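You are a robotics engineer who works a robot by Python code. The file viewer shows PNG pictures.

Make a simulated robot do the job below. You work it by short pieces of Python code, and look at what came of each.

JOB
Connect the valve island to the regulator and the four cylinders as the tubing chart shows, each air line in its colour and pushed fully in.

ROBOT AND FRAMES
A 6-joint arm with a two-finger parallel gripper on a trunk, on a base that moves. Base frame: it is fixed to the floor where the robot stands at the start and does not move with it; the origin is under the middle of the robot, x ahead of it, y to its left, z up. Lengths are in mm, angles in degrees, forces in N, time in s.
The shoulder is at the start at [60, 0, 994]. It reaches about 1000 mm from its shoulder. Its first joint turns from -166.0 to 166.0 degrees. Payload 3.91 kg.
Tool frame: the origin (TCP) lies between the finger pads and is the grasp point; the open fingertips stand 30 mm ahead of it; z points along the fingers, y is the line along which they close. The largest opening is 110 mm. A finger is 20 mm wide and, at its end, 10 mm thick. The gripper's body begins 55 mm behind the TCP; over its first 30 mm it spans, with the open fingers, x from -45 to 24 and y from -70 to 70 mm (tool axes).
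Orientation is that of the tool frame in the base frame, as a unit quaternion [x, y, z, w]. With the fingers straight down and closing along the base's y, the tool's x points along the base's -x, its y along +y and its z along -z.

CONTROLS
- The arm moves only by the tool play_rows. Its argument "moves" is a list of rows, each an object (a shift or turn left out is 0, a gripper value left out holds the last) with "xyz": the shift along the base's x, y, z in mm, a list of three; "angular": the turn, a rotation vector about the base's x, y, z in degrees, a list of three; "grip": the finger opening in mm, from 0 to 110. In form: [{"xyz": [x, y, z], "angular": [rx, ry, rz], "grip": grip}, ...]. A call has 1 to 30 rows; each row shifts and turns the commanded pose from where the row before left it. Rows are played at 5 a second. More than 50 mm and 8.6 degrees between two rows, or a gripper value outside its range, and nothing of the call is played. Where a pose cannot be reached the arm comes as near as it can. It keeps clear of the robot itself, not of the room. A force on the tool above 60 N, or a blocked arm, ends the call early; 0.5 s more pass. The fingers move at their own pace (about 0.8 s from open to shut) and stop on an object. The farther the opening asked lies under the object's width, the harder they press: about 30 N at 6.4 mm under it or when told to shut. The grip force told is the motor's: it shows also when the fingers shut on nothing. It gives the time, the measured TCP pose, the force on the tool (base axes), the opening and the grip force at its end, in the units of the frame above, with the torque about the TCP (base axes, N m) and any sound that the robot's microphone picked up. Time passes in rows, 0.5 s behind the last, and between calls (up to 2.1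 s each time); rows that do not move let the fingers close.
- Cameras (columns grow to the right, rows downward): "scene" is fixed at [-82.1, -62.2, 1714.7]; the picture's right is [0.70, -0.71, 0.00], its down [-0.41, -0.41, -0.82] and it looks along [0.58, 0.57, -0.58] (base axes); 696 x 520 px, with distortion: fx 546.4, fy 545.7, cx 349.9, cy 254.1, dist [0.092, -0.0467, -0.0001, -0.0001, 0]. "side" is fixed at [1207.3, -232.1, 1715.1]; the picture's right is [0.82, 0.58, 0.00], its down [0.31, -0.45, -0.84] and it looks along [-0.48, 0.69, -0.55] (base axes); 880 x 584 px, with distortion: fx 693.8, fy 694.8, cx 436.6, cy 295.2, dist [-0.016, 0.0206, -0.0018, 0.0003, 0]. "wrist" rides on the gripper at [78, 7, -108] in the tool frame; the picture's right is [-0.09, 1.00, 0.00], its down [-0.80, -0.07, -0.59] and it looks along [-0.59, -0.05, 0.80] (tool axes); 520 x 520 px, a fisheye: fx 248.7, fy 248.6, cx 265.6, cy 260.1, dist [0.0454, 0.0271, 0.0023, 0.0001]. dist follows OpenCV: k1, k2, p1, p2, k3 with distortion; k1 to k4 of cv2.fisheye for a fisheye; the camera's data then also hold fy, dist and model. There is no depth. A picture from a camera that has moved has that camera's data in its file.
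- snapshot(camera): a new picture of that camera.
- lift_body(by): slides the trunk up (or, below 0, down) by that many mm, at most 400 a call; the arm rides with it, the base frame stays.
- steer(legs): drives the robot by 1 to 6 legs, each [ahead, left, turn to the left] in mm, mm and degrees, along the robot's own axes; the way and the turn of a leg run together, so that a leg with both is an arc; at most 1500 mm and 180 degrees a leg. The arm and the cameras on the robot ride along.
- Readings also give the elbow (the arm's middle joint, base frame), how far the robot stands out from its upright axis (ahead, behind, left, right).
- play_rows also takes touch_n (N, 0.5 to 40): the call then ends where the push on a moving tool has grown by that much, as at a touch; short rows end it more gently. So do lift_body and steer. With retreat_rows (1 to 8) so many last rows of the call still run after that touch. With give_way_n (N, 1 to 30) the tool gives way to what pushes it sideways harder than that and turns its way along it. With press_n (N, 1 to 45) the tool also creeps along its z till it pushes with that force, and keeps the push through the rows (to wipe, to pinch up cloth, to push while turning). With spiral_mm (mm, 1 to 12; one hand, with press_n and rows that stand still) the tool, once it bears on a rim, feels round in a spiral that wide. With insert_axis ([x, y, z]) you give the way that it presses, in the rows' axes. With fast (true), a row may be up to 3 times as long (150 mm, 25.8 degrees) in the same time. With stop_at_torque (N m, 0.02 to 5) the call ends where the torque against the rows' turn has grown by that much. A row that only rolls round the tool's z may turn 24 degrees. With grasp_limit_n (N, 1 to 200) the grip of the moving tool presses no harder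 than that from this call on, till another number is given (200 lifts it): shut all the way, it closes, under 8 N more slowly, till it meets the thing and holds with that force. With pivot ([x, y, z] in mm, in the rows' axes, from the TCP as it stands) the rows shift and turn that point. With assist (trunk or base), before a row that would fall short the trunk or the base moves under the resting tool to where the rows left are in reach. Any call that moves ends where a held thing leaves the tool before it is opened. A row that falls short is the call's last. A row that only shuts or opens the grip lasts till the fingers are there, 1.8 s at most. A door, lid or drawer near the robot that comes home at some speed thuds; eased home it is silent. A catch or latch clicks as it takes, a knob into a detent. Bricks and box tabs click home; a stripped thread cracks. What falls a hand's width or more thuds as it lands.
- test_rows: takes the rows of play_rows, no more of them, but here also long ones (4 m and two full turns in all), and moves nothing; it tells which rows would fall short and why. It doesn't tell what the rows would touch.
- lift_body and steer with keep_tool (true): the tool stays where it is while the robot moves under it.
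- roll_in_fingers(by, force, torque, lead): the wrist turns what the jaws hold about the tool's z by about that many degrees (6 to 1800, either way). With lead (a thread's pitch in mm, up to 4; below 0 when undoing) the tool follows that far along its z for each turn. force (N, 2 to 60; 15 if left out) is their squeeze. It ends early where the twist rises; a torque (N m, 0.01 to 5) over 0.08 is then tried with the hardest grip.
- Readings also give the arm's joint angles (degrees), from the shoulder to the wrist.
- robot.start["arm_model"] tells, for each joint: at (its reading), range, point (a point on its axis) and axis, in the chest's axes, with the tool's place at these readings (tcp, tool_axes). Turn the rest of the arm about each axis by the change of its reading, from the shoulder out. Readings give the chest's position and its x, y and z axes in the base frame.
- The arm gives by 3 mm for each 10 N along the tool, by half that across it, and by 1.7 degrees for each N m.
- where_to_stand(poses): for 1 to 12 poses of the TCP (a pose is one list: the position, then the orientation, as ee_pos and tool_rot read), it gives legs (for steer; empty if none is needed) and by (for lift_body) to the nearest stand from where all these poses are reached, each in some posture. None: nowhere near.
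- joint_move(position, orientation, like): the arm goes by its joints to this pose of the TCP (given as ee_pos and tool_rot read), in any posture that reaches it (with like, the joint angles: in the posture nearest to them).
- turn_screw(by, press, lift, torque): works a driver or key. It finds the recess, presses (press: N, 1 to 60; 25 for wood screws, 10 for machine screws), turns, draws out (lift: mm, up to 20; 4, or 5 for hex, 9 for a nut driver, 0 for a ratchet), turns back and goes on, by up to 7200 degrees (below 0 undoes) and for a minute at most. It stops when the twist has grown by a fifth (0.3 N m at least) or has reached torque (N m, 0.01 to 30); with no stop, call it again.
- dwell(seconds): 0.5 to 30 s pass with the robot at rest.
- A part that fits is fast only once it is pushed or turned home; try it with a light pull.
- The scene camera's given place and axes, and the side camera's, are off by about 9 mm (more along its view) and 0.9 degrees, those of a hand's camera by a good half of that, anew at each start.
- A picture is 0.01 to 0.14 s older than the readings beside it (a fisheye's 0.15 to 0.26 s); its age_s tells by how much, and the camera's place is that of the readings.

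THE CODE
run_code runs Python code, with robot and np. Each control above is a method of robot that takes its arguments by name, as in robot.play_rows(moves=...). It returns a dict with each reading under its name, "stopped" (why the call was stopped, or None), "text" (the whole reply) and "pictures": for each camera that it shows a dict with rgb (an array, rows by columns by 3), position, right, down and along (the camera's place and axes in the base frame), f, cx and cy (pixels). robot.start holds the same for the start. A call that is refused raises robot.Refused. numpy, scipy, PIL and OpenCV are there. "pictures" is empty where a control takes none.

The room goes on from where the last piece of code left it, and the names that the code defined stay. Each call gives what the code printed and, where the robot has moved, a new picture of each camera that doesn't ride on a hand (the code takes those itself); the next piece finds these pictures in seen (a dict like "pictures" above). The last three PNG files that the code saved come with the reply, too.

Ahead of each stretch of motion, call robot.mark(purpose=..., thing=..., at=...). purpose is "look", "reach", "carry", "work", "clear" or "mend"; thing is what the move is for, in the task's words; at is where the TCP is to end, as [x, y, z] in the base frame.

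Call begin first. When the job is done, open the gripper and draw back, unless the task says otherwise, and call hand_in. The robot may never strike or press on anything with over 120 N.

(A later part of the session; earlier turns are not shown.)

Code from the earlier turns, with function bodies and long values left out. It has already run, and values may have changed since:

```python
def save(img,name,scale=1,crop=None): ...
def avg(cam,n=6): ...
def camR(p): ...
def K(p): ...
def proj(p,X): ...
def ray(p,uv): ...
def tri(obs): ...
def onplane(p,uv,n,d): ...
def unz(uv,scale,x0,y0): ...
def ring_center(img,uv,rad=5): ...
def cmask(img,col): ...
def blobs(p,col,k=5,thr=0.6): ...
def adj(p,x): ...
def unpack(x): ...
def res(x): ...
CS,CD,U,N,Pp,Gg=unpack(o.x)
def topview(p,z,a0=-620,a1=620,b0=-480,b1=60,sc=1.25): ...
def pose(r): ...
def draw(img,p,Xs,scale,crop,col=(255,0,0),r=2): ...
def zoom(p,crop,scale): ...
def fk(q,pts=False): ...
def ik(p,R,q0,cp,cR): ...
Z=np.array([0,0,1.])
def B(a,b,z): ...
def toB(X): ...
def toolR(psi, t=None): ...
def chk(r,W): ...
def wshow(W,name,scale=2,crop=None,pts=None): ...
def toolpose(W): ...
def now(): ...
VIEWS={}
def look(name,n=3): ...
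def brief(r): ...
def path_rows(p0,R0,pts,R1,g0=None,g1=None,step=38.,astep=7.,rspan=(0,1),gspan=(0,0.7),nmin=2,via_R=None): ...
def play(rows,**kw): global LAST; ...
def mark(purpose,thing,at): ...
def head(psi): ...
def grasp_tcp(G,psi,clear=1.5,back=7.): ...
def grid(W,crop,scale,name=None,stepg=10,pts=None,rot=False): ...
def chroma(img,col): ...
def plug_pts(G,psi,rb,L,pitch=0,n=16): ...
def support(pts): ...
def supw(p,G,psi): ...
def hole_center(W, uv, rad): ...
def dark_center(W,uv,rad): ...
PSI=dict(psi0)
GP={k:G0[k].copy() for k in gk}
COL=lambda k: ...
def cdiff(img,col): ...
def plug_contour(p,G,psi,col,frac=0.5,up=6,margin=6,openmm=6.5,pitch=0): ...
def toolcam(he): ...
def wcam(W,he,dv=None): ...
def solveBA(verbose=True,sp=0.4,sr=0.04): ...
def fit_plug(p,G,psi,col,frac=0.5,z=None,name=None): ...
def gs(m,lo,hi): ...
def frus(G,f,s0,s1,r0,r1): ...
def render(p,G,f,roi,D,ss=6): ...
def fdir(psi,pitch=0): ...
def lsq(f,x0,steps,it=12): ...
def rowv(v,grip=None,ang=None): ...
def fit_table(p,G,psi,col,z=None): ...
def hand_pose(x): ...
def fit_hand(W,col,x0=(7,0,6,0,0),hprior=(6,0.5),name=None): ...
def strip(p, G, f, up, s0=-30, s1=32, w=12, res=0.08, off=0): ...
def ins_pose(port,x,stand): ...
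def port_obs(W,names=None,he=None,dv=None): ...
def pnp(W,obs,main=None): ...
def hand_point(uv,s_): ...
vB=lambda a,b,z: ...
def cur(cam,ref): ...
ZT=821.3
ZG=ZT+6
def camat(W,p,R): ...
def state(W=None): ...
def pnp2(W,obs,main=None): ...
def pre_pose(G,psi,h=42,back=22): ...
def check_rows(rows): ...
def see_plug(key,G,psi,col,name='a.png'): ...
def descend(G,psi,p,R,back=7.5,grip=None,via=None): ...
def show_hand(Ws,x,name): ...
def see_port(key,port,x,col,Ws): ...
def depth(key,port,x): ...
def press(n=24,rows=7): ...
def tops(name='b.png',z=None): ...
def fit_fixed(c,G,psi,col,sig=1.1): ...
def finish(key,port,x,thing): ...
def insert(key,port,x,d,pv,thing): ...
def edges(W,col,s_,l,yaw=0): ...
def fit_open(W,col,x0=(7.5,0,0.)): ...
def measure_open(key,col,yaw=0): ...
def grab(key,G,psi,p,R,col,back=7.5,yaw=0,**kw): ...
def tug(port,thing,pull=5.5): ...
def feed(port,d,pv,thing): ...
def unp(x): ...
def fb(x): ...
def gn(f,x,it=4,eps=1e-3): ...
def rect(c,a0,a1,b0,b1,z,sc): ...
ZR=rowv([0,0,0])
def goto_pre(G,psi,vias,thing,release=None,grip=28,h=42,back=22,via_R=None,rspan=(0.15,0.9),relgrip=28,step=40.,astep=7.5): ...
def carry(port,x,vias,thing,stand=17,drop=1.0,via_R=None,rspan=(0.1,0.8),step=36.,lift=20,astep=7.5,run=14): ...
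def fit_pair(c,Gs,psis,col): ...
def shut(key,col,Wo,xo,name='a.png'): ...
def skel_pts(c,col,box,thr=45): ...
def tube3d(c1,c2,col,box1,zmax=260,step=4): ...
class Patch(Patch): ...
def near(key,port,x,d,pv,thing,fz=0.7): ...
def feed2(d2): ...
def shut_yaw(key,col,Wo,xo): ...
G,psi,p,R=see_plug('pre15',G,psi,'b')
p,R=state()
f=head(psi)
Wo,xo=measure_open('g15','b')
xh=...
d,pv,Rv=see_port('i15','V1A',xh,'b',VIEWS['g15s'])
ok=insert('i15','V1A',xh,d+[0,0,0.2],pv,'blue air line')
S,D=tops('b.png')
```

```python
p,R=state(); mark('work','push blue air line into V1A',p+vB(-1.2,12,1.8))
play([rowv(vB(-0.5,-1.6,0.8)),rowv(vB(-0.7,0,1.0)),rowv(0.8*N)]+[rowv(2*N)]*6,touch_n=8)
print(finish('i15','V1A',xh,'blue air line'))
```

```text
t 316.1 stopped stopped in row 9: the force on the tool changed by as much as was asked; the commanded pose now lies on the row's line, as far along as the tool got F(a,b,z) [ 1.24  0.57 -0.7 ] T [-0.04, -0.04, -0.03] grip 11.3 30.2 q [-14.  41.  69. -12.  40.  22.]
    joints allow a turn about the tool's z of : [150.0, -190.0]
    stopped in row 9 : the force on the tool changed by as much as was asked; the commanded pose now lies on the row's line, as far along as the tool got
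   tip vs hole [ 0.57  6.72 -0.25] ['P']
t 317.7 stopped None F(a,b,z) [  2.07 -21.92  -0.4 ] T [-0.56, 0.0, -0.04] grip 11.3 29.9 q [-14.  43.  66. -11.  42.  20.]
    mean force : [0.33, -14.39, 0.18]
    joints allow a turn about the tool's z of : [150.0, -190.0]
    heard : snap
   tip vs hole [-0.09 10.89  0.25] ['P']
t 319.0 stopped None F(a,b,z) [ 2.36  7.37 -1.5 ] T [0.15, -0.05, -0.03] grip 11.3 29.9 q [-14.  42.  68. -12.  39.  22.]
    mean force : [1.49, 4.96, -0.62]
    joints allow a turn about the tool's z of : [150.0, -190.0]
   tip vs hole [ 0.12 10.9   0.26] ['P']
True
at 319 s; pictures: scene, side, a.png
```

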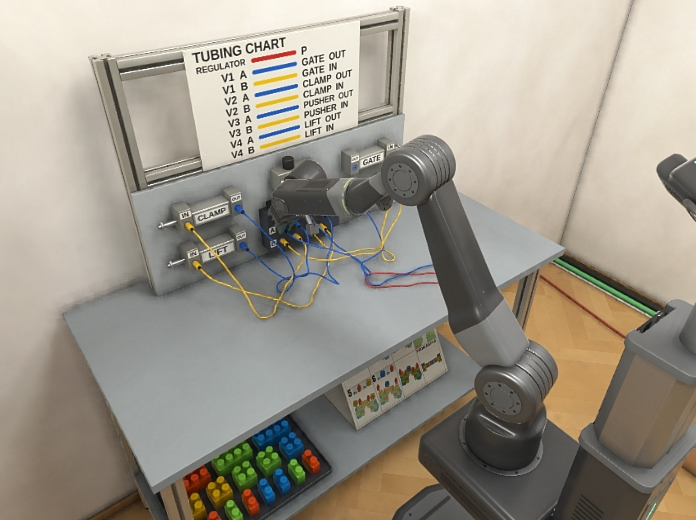

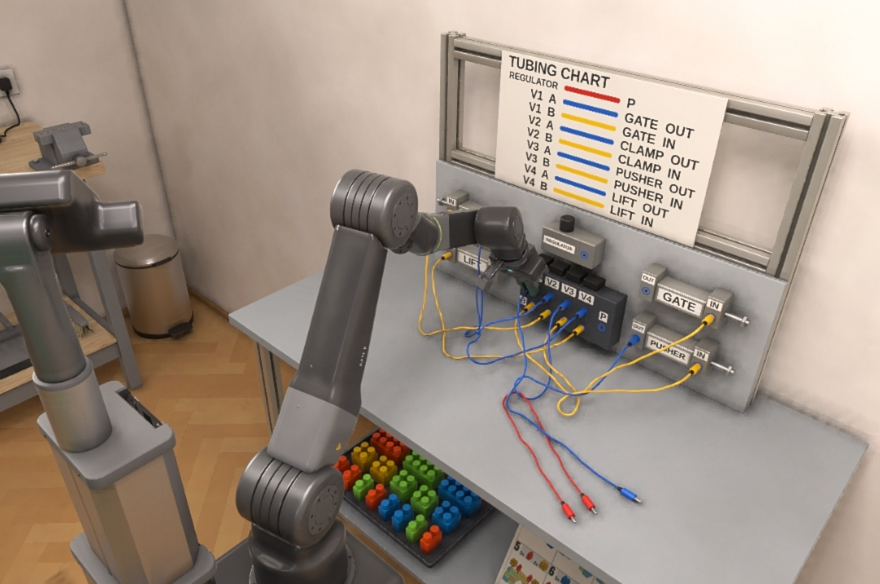

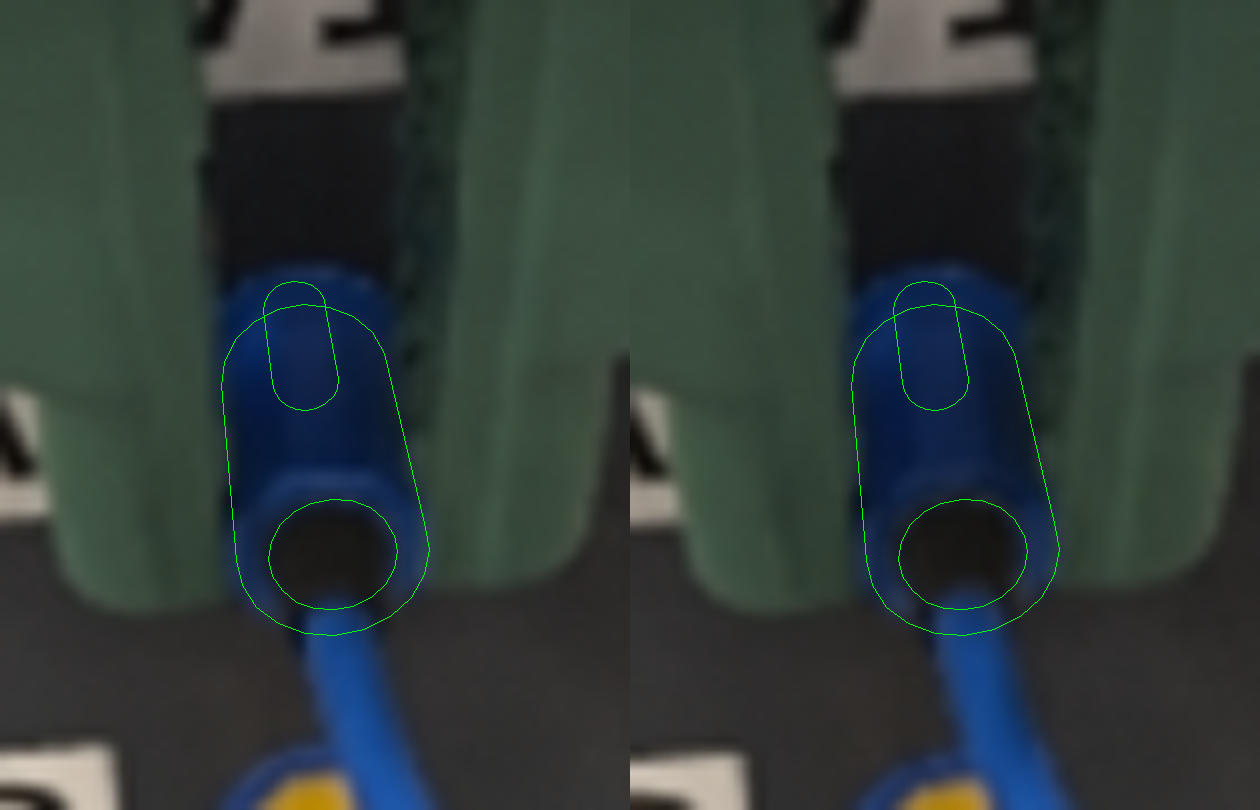

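```python
S,D=tops('b.png')
for nm,ps,col in (('Ra',-112,'r'),('Rb',-117,'r'),('B4b',-89,'b')):
    b=fit_fixed(D,GP[nm],ps,col); print(nm,toB(b[0]),b[1:]); GP[nm]=b[0]; PSI[nm]=b[1]
save(np.hstack([zoom(S,(335,205,440,310),8),zoom(D,(490,345,610,450),8)]),'a.png')
```

```text
Ra [ 286.91 -343.72  827.3 ] (-115.53941260196375, 0.029606903554613498)
Rb [ 272.69 -380.69  827.3 ] (-117.89839202887758, 0.035166921715838455)
B4b [ 326.17 -282.84  827.3 ] (-92.11439047986977, 0.023520593186162068)
at 319 s; pictures: b.png, a.png
```

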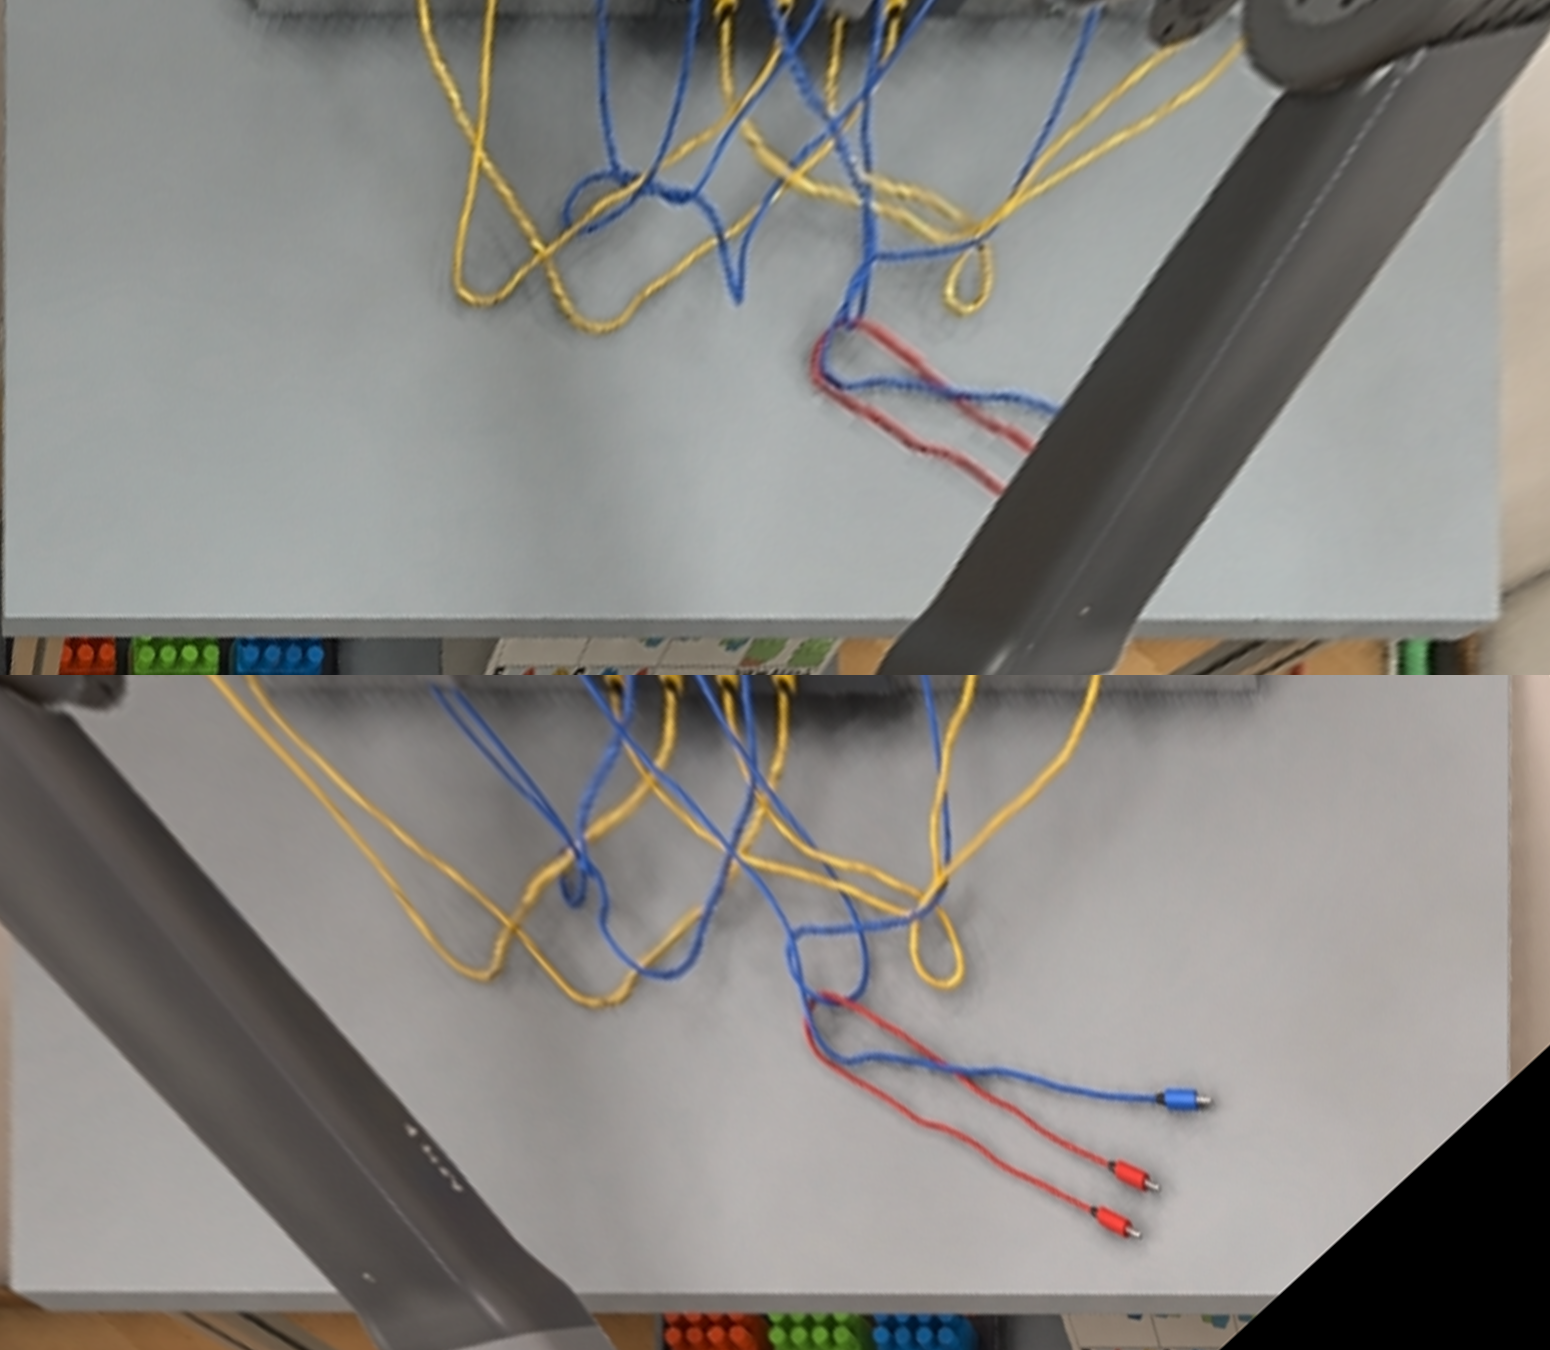

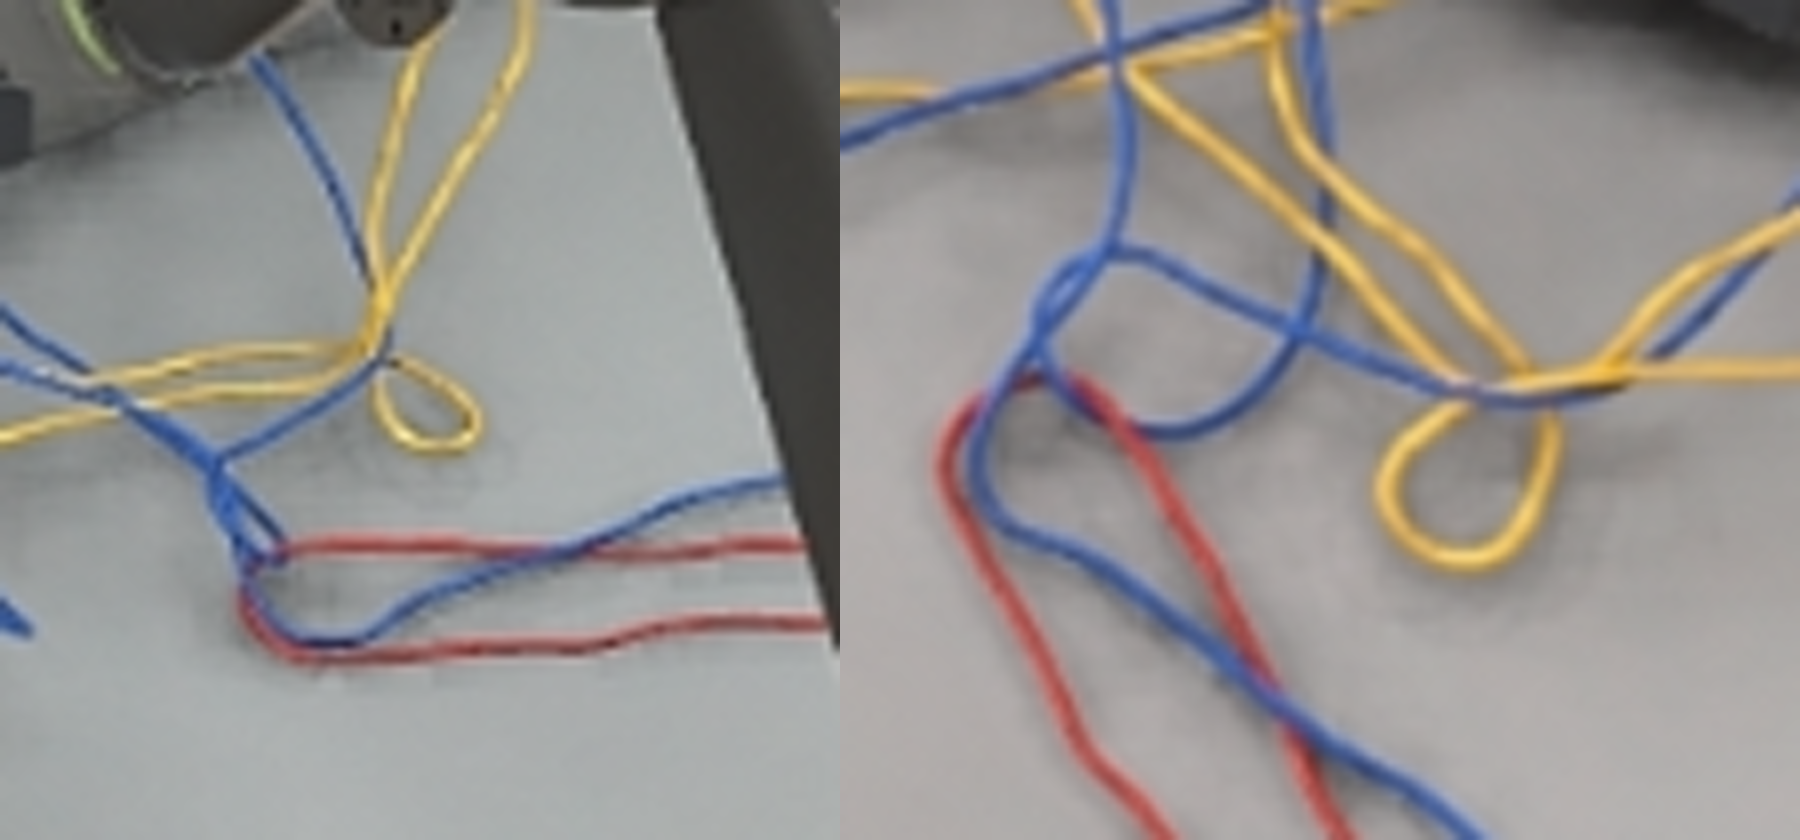

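```python
G,psi=GP['B4b'],-91.
goto_pre(G,-88,[(-55,-85,ZT+150),(90,-195,ZT+170),(258,-276,ZT+100)],'blue air line (free end, for GATE OUT)',release='blue air line in V1 A',grip=26,relgrip=26,h=42,back=22,step=44,rspan=(0.15,0.93))
G,psi,p,R=see_plug('pre16',G,psi,'b')
```

```text
t 320.6 stopped None F(a,b,z) [0.16 0.32 0.6 ] T [0.0, 0.02, -0.03] grip 26.4 0.0 q [-14.  42.  68. -12.  39.  22.]
    mean force : [0.33, 0.3, -0.1]
    joints allow a turn about the tool's z of : [150.0, -190.0]
t 325.1 stopped None F(a,b,z) [ 0.32 -0.16 -0.8 ] T [0.0, -0.03, 0.02] grip 26.4 0.2 q [ 18.  33.  99. -44.  45. 101.]
    joints allow a turn about the tool's z of : [70.0, -270.0]
ports [] [0. 0. 0. 0. 0. 0.] plug [ 325.32 -282.95  827.3 ] -92.4 err 0.038 moved [-0.85 -0.11  0.  ]
at 325 s; pictures: scene, side, a.png
```

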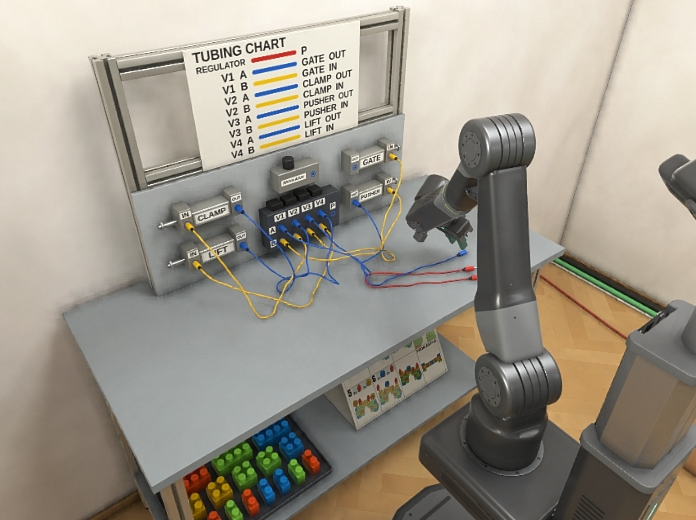

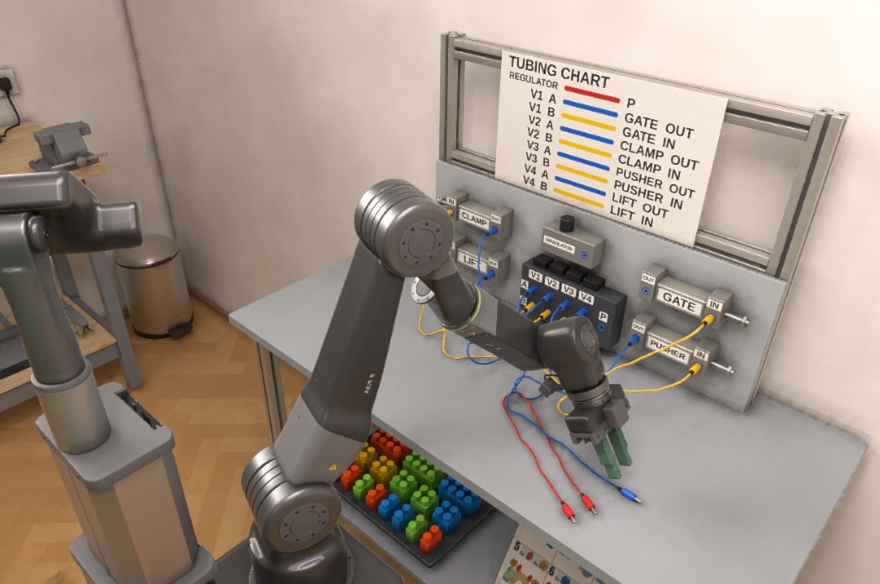

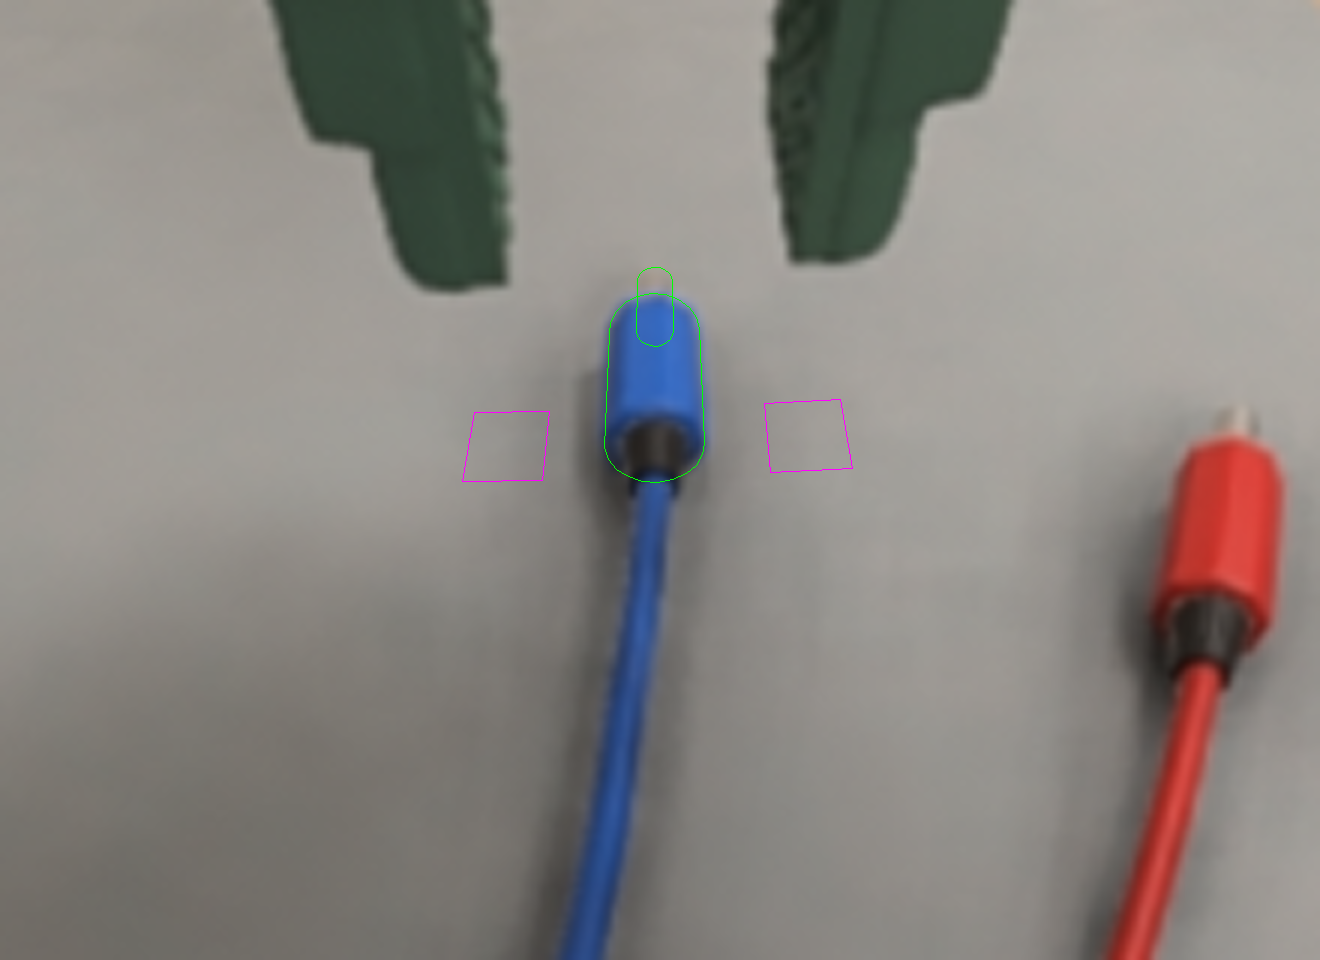

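```python
xh=grab('g16',G,psi,p,R,'b',back=9.8,yaw=-2)
```

```text
t 328.7 stopped stopped in row 11: the force on the tool changed by as much as was asked; the commanded pose now lies on the row's line, as far along as the tool got F(a,b,z) [-1.13  0.15 -0.4 ] T [-0.01, 0.0, -0.02] grip 26.4 0.0 q [ 21.  38.  99. -48.  42. 106.]
    joints allow a turn about the tool's z of : [60.0, -280.0]
    stopped in row 11 : the force on the tool changed by as much as was asked; the commanded pose now lies on the row's line, as far along as the tool got
corner z 821.1 open fit s,l,yaw [10.28  0.24 -2.29] 0.045
t 329.5 stopped None F(a,b,z) [ 0.01 -0.1   1.1 ] T [0.02, -0.01, -0.01] grip 11.7 30.0 q [ 20.  38. 100. -49.  42. 107.]
    mean force : [0.04, 0.59, 0.64]
    joints allow a turn about the tool's z of : [60.0, -280.0]
edges [11.78 10.5 ] [11.56 10.17] in hand [10.28 -0.2   5.81  0.2   0.13]
at 330 s; pictures: scene, side, a.png
```

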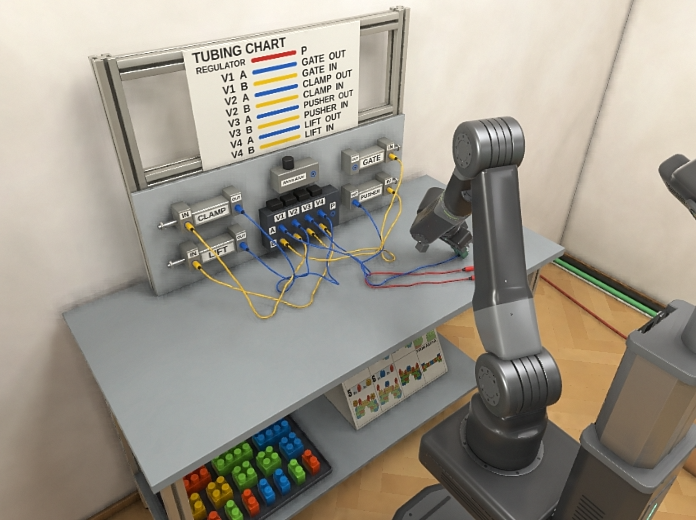

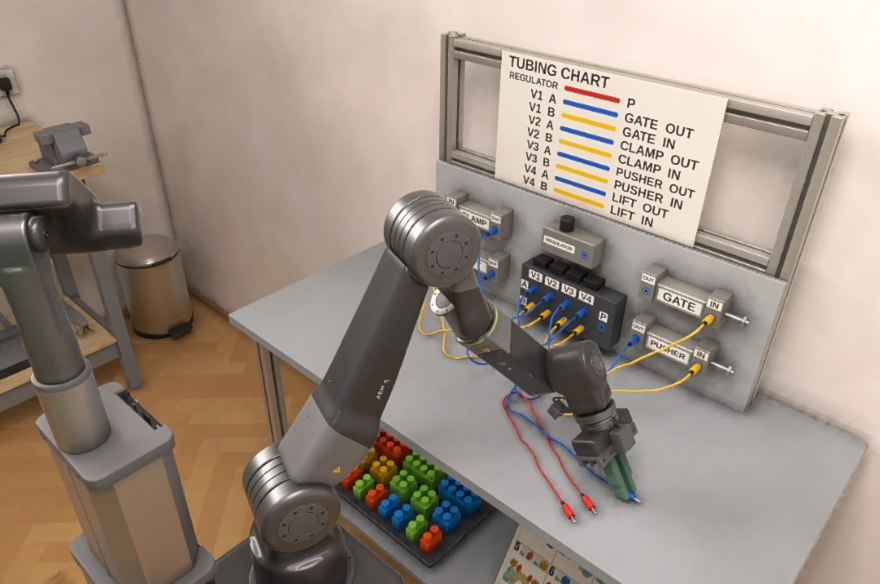

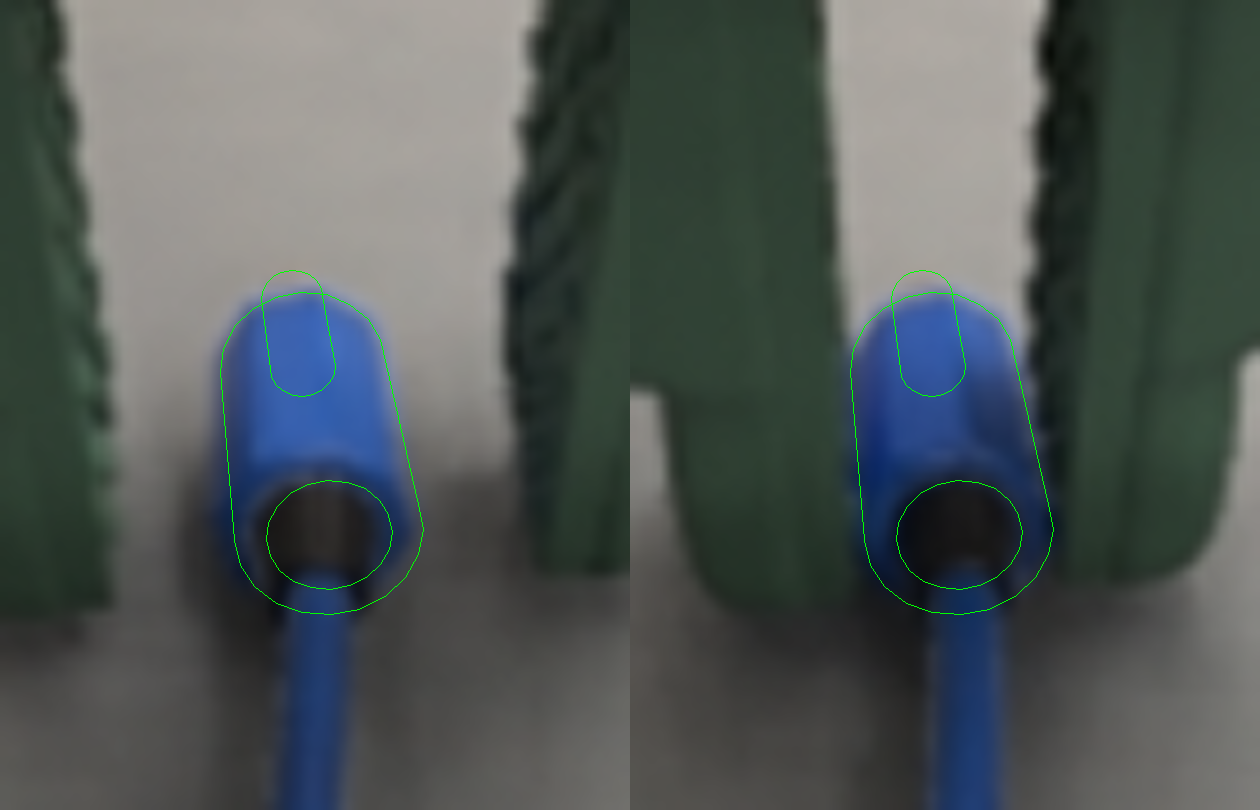

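```python
xh=np.array([10.2,-0.2,5.9,0.2,0.2])
carry('GATE OUT',xh,[(296,-266,ZT+95),(232,-205,ZT+190),(174,-108,ZT+214)],'blue air line',step=32,lift=20,rspan=(0.08,0.82))
d,pv,Rv=see_port('i16','GATE OUT',xh,'b',VIEWS['g16s'])
S,D=tops('c.png')
```

```text
t 334.0 stopped None F(a,b,z) [-0.17 -0.22  0.2 ] T [0.01, 0.02, 0.04] grip 11.7 29.8 q [ 11.  36.  58.   6.  56. -12.]
    mean force : [-0.03, -0.54, -0.45]
    joints allow a turn about the tool's z of : [180.0, -160.0]
pnp [ 0.67  0.45  0.87  0.03  0.01 -0.02] {'REG': [-0.0, -0.0], 'GATE OUT': [-0.0, 0.0], 'P': [0.1, 0.1]} 
tip to hole [-1.03 16.5   0.08] axis yaw,pitch [ 0.45 -0.16] edges then/now [11.6  10.21] [13.27 10.8 ]
at 334 s; pictures: scene, side, a.png, b.png, c.png
```

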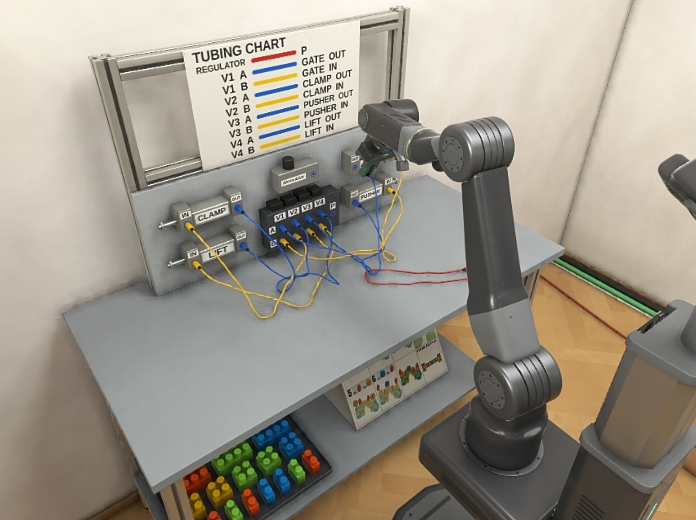

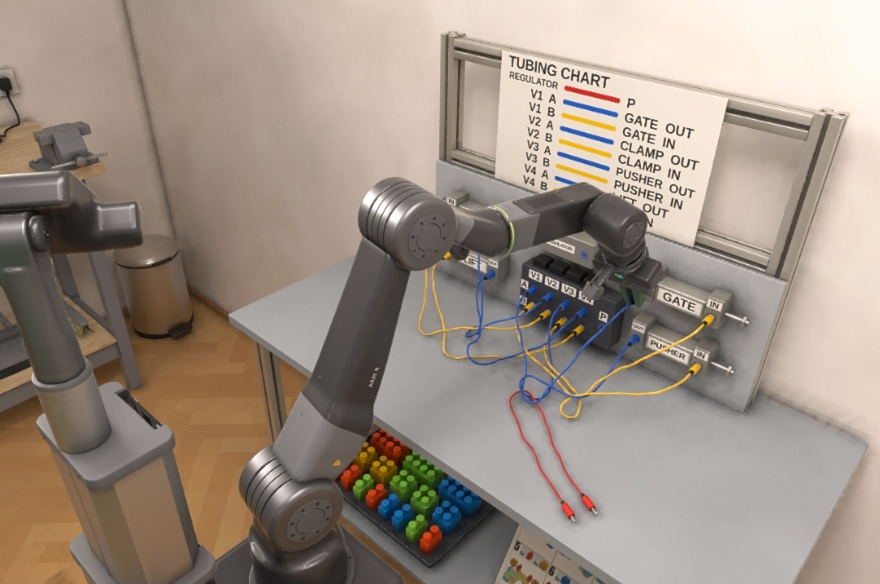

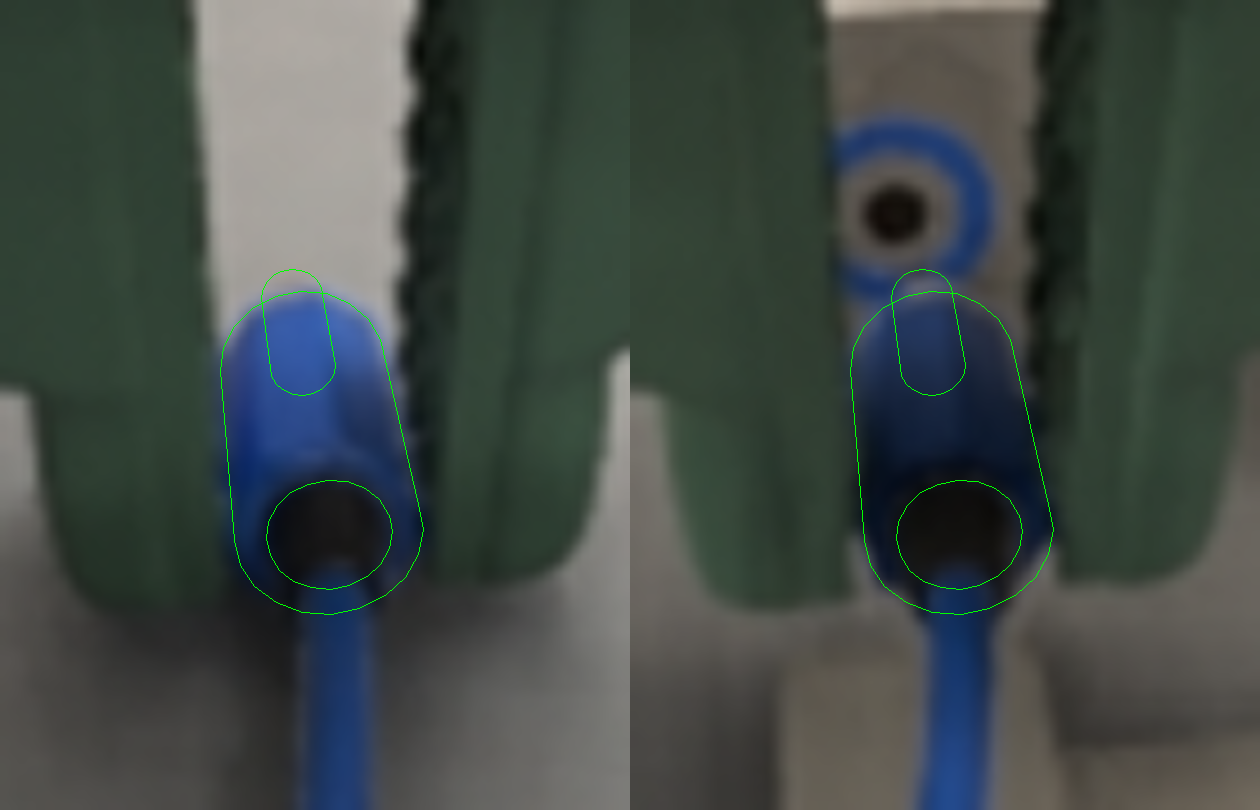

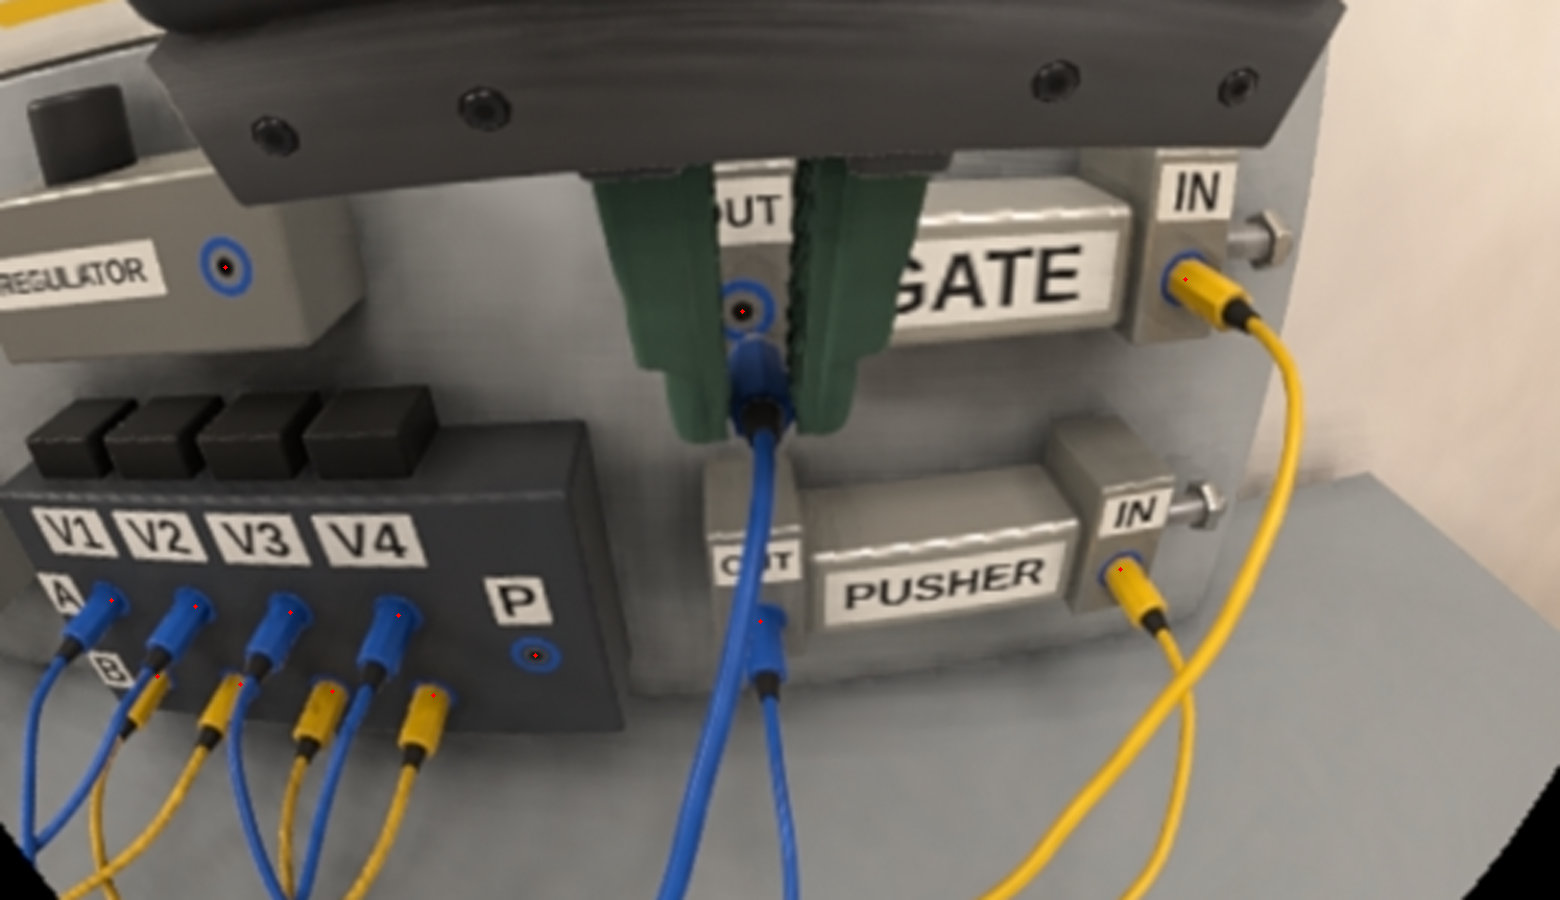

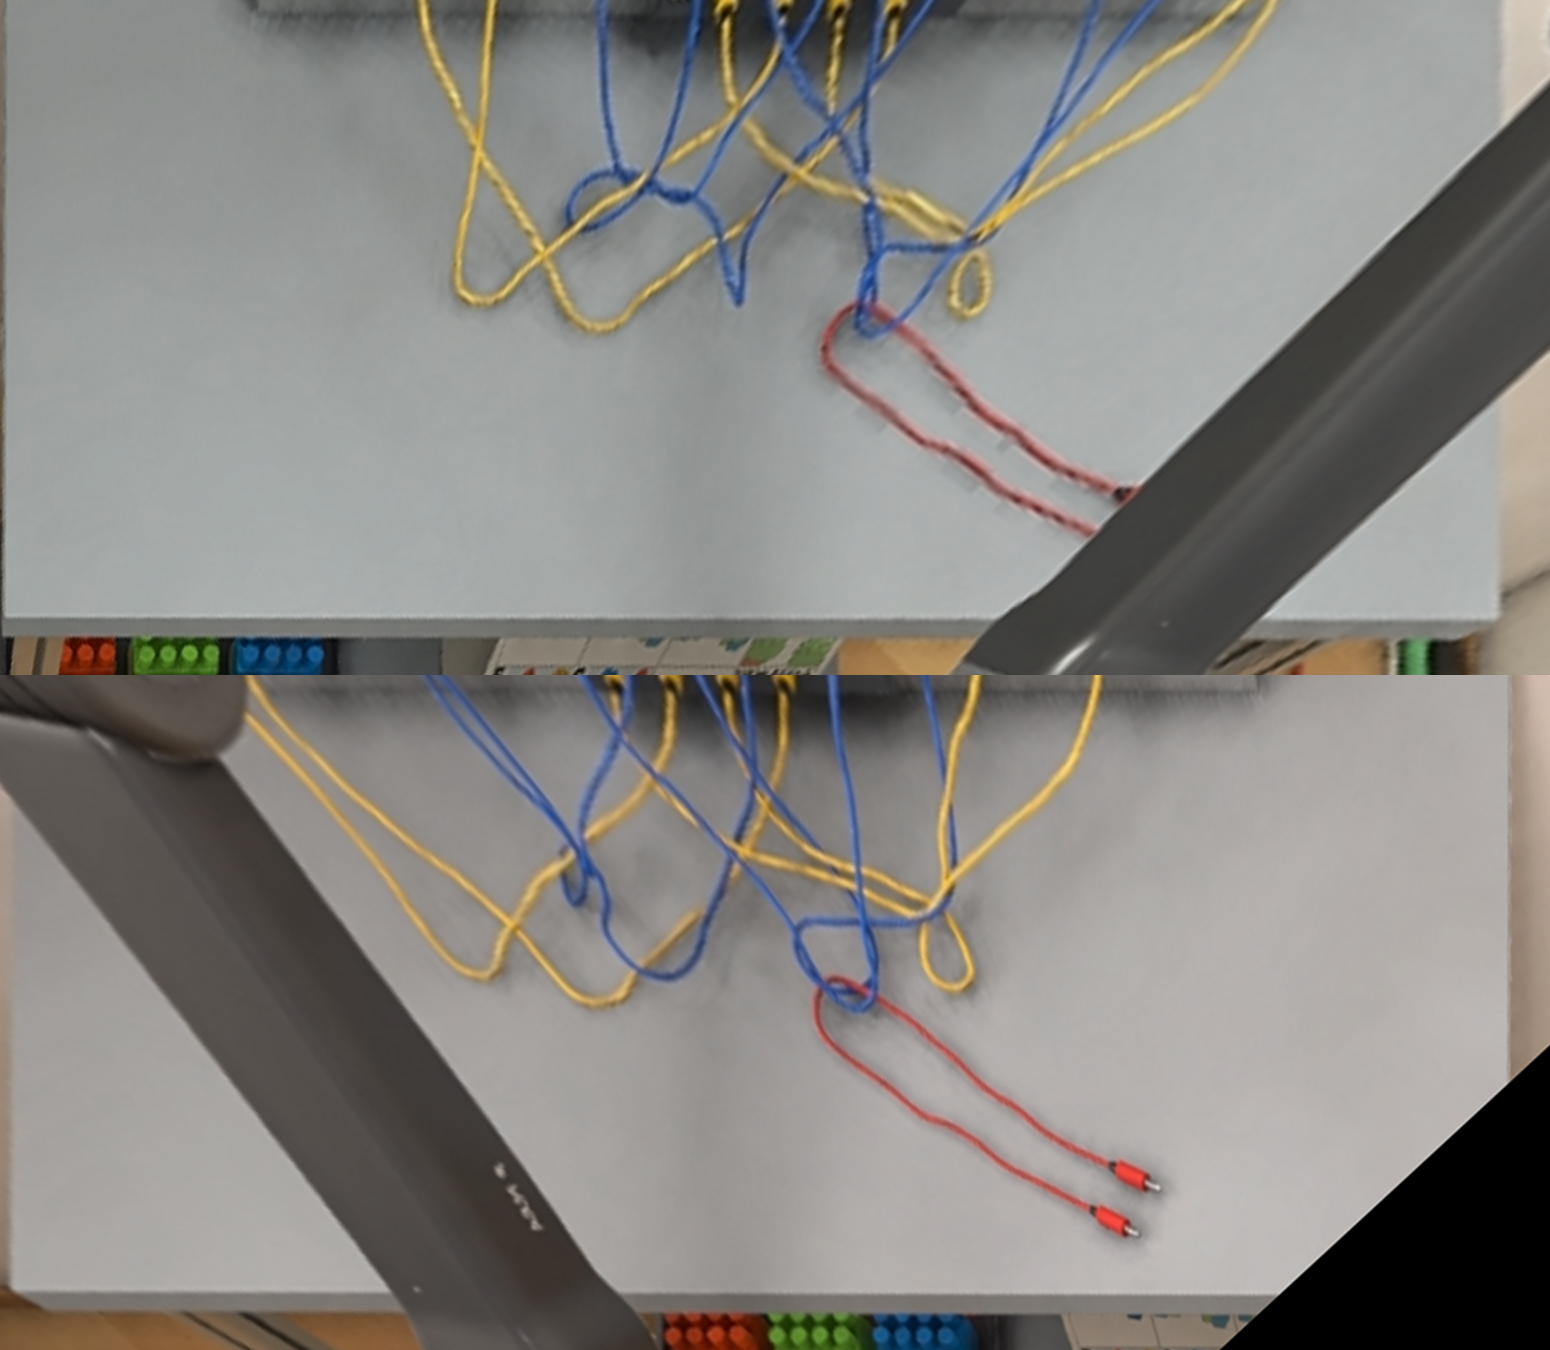

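```python
d2=near('i16','GATE OUT',xh,d+[0.2,0,0.3],pv,'blue air line')
if np.abs(d2[[0,2]]).max()<2.5:
    feed2(d2*[0.8,1,1]+[-0.2,0,0.2]); print(finish('i16','GATE OUT',xh,'blue air line'))
S,D=tops('b.png')
for nm,ps,col in (('Ra',-115,'r'),('Rb',-117,'r')):
    b=fit_fixed(D,GP[nm],ps,col); print(nm,toB(b[0]),b[1:]); GP[nm]=b[0]; PSI[nm]=b[1]
```

```text
t 335.1 stopped None F(a,b,z) [-0.08 -0.92 -0.1 ] T [0.01, 0.0, 0.01] grip 11.7 30.1 q [ 11.  37.  56.   6.  56. -12.]
    joints allow a turn about the tool's z of : [180.0, -160.0]
   tip vs hole [-0.4  -6.43  0.96] ['REG', 'P']
t 337.3 stopped stopped in row 8: the force on the tool changed by as much as was asked; the commanded pose now lies on the row's line, as far along as the tool got F(a,b,z) [ 0.3  -0.77 -0.6 ] T [-0.02, -0.01, 0.0] grip 11.7 29.9 q [ 10.  39.  53.   6.  57. -12.]
    joints allow a turn about the tool's z of : [180.0, -160.0]
    stopped in row 8 : the force on the tool changed by as much as was asked; the commanded pose now lies on the row's line, as far along as the tool got
   tip vs hole [-0.44  6.29  0.22] ['REG', 'P']
t 338.9 stopped None F(a,b,z) [ -0.31 -21.52  -1.3 ] T [-0.45, 0.06, -0.02] grip 11.6 29.8 q [ 10.  40.  50.   6.  59. -11.]
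    mean force : [-2.32, -12.51, 0.2]
    joints allow a turn about the tool's z of : [180.0, -160.0]
    heard : snap
   tip vs hole [ 0.02 11.88  0.18] ['REG', 'P']
t 340.0 stopped None F(a,b,z) [0.15 6.57 1.6 ] T [0.19, -0.01, -0.03] grip 11.6 30.1 q [ 11.  39.  52.   7.  57. -12.]
    mean force : [0.8, 5.42, 1.99]
    joints allow a turn about the tool's z of : [180.0, -160.0]
   tip vs hole [-0.1  12.02  0.31] ['REG', 'P']
True
Ra [ 288.64 -345.35  827.3 ] (-117.17969647445274, 0.02949689115543583)
Rb [ 271.51 -379.98  827.3 ] (-118.34072030951212, 0.03216990204625636)
at 340 s; pictures: scene, side, a.png, b.png
```

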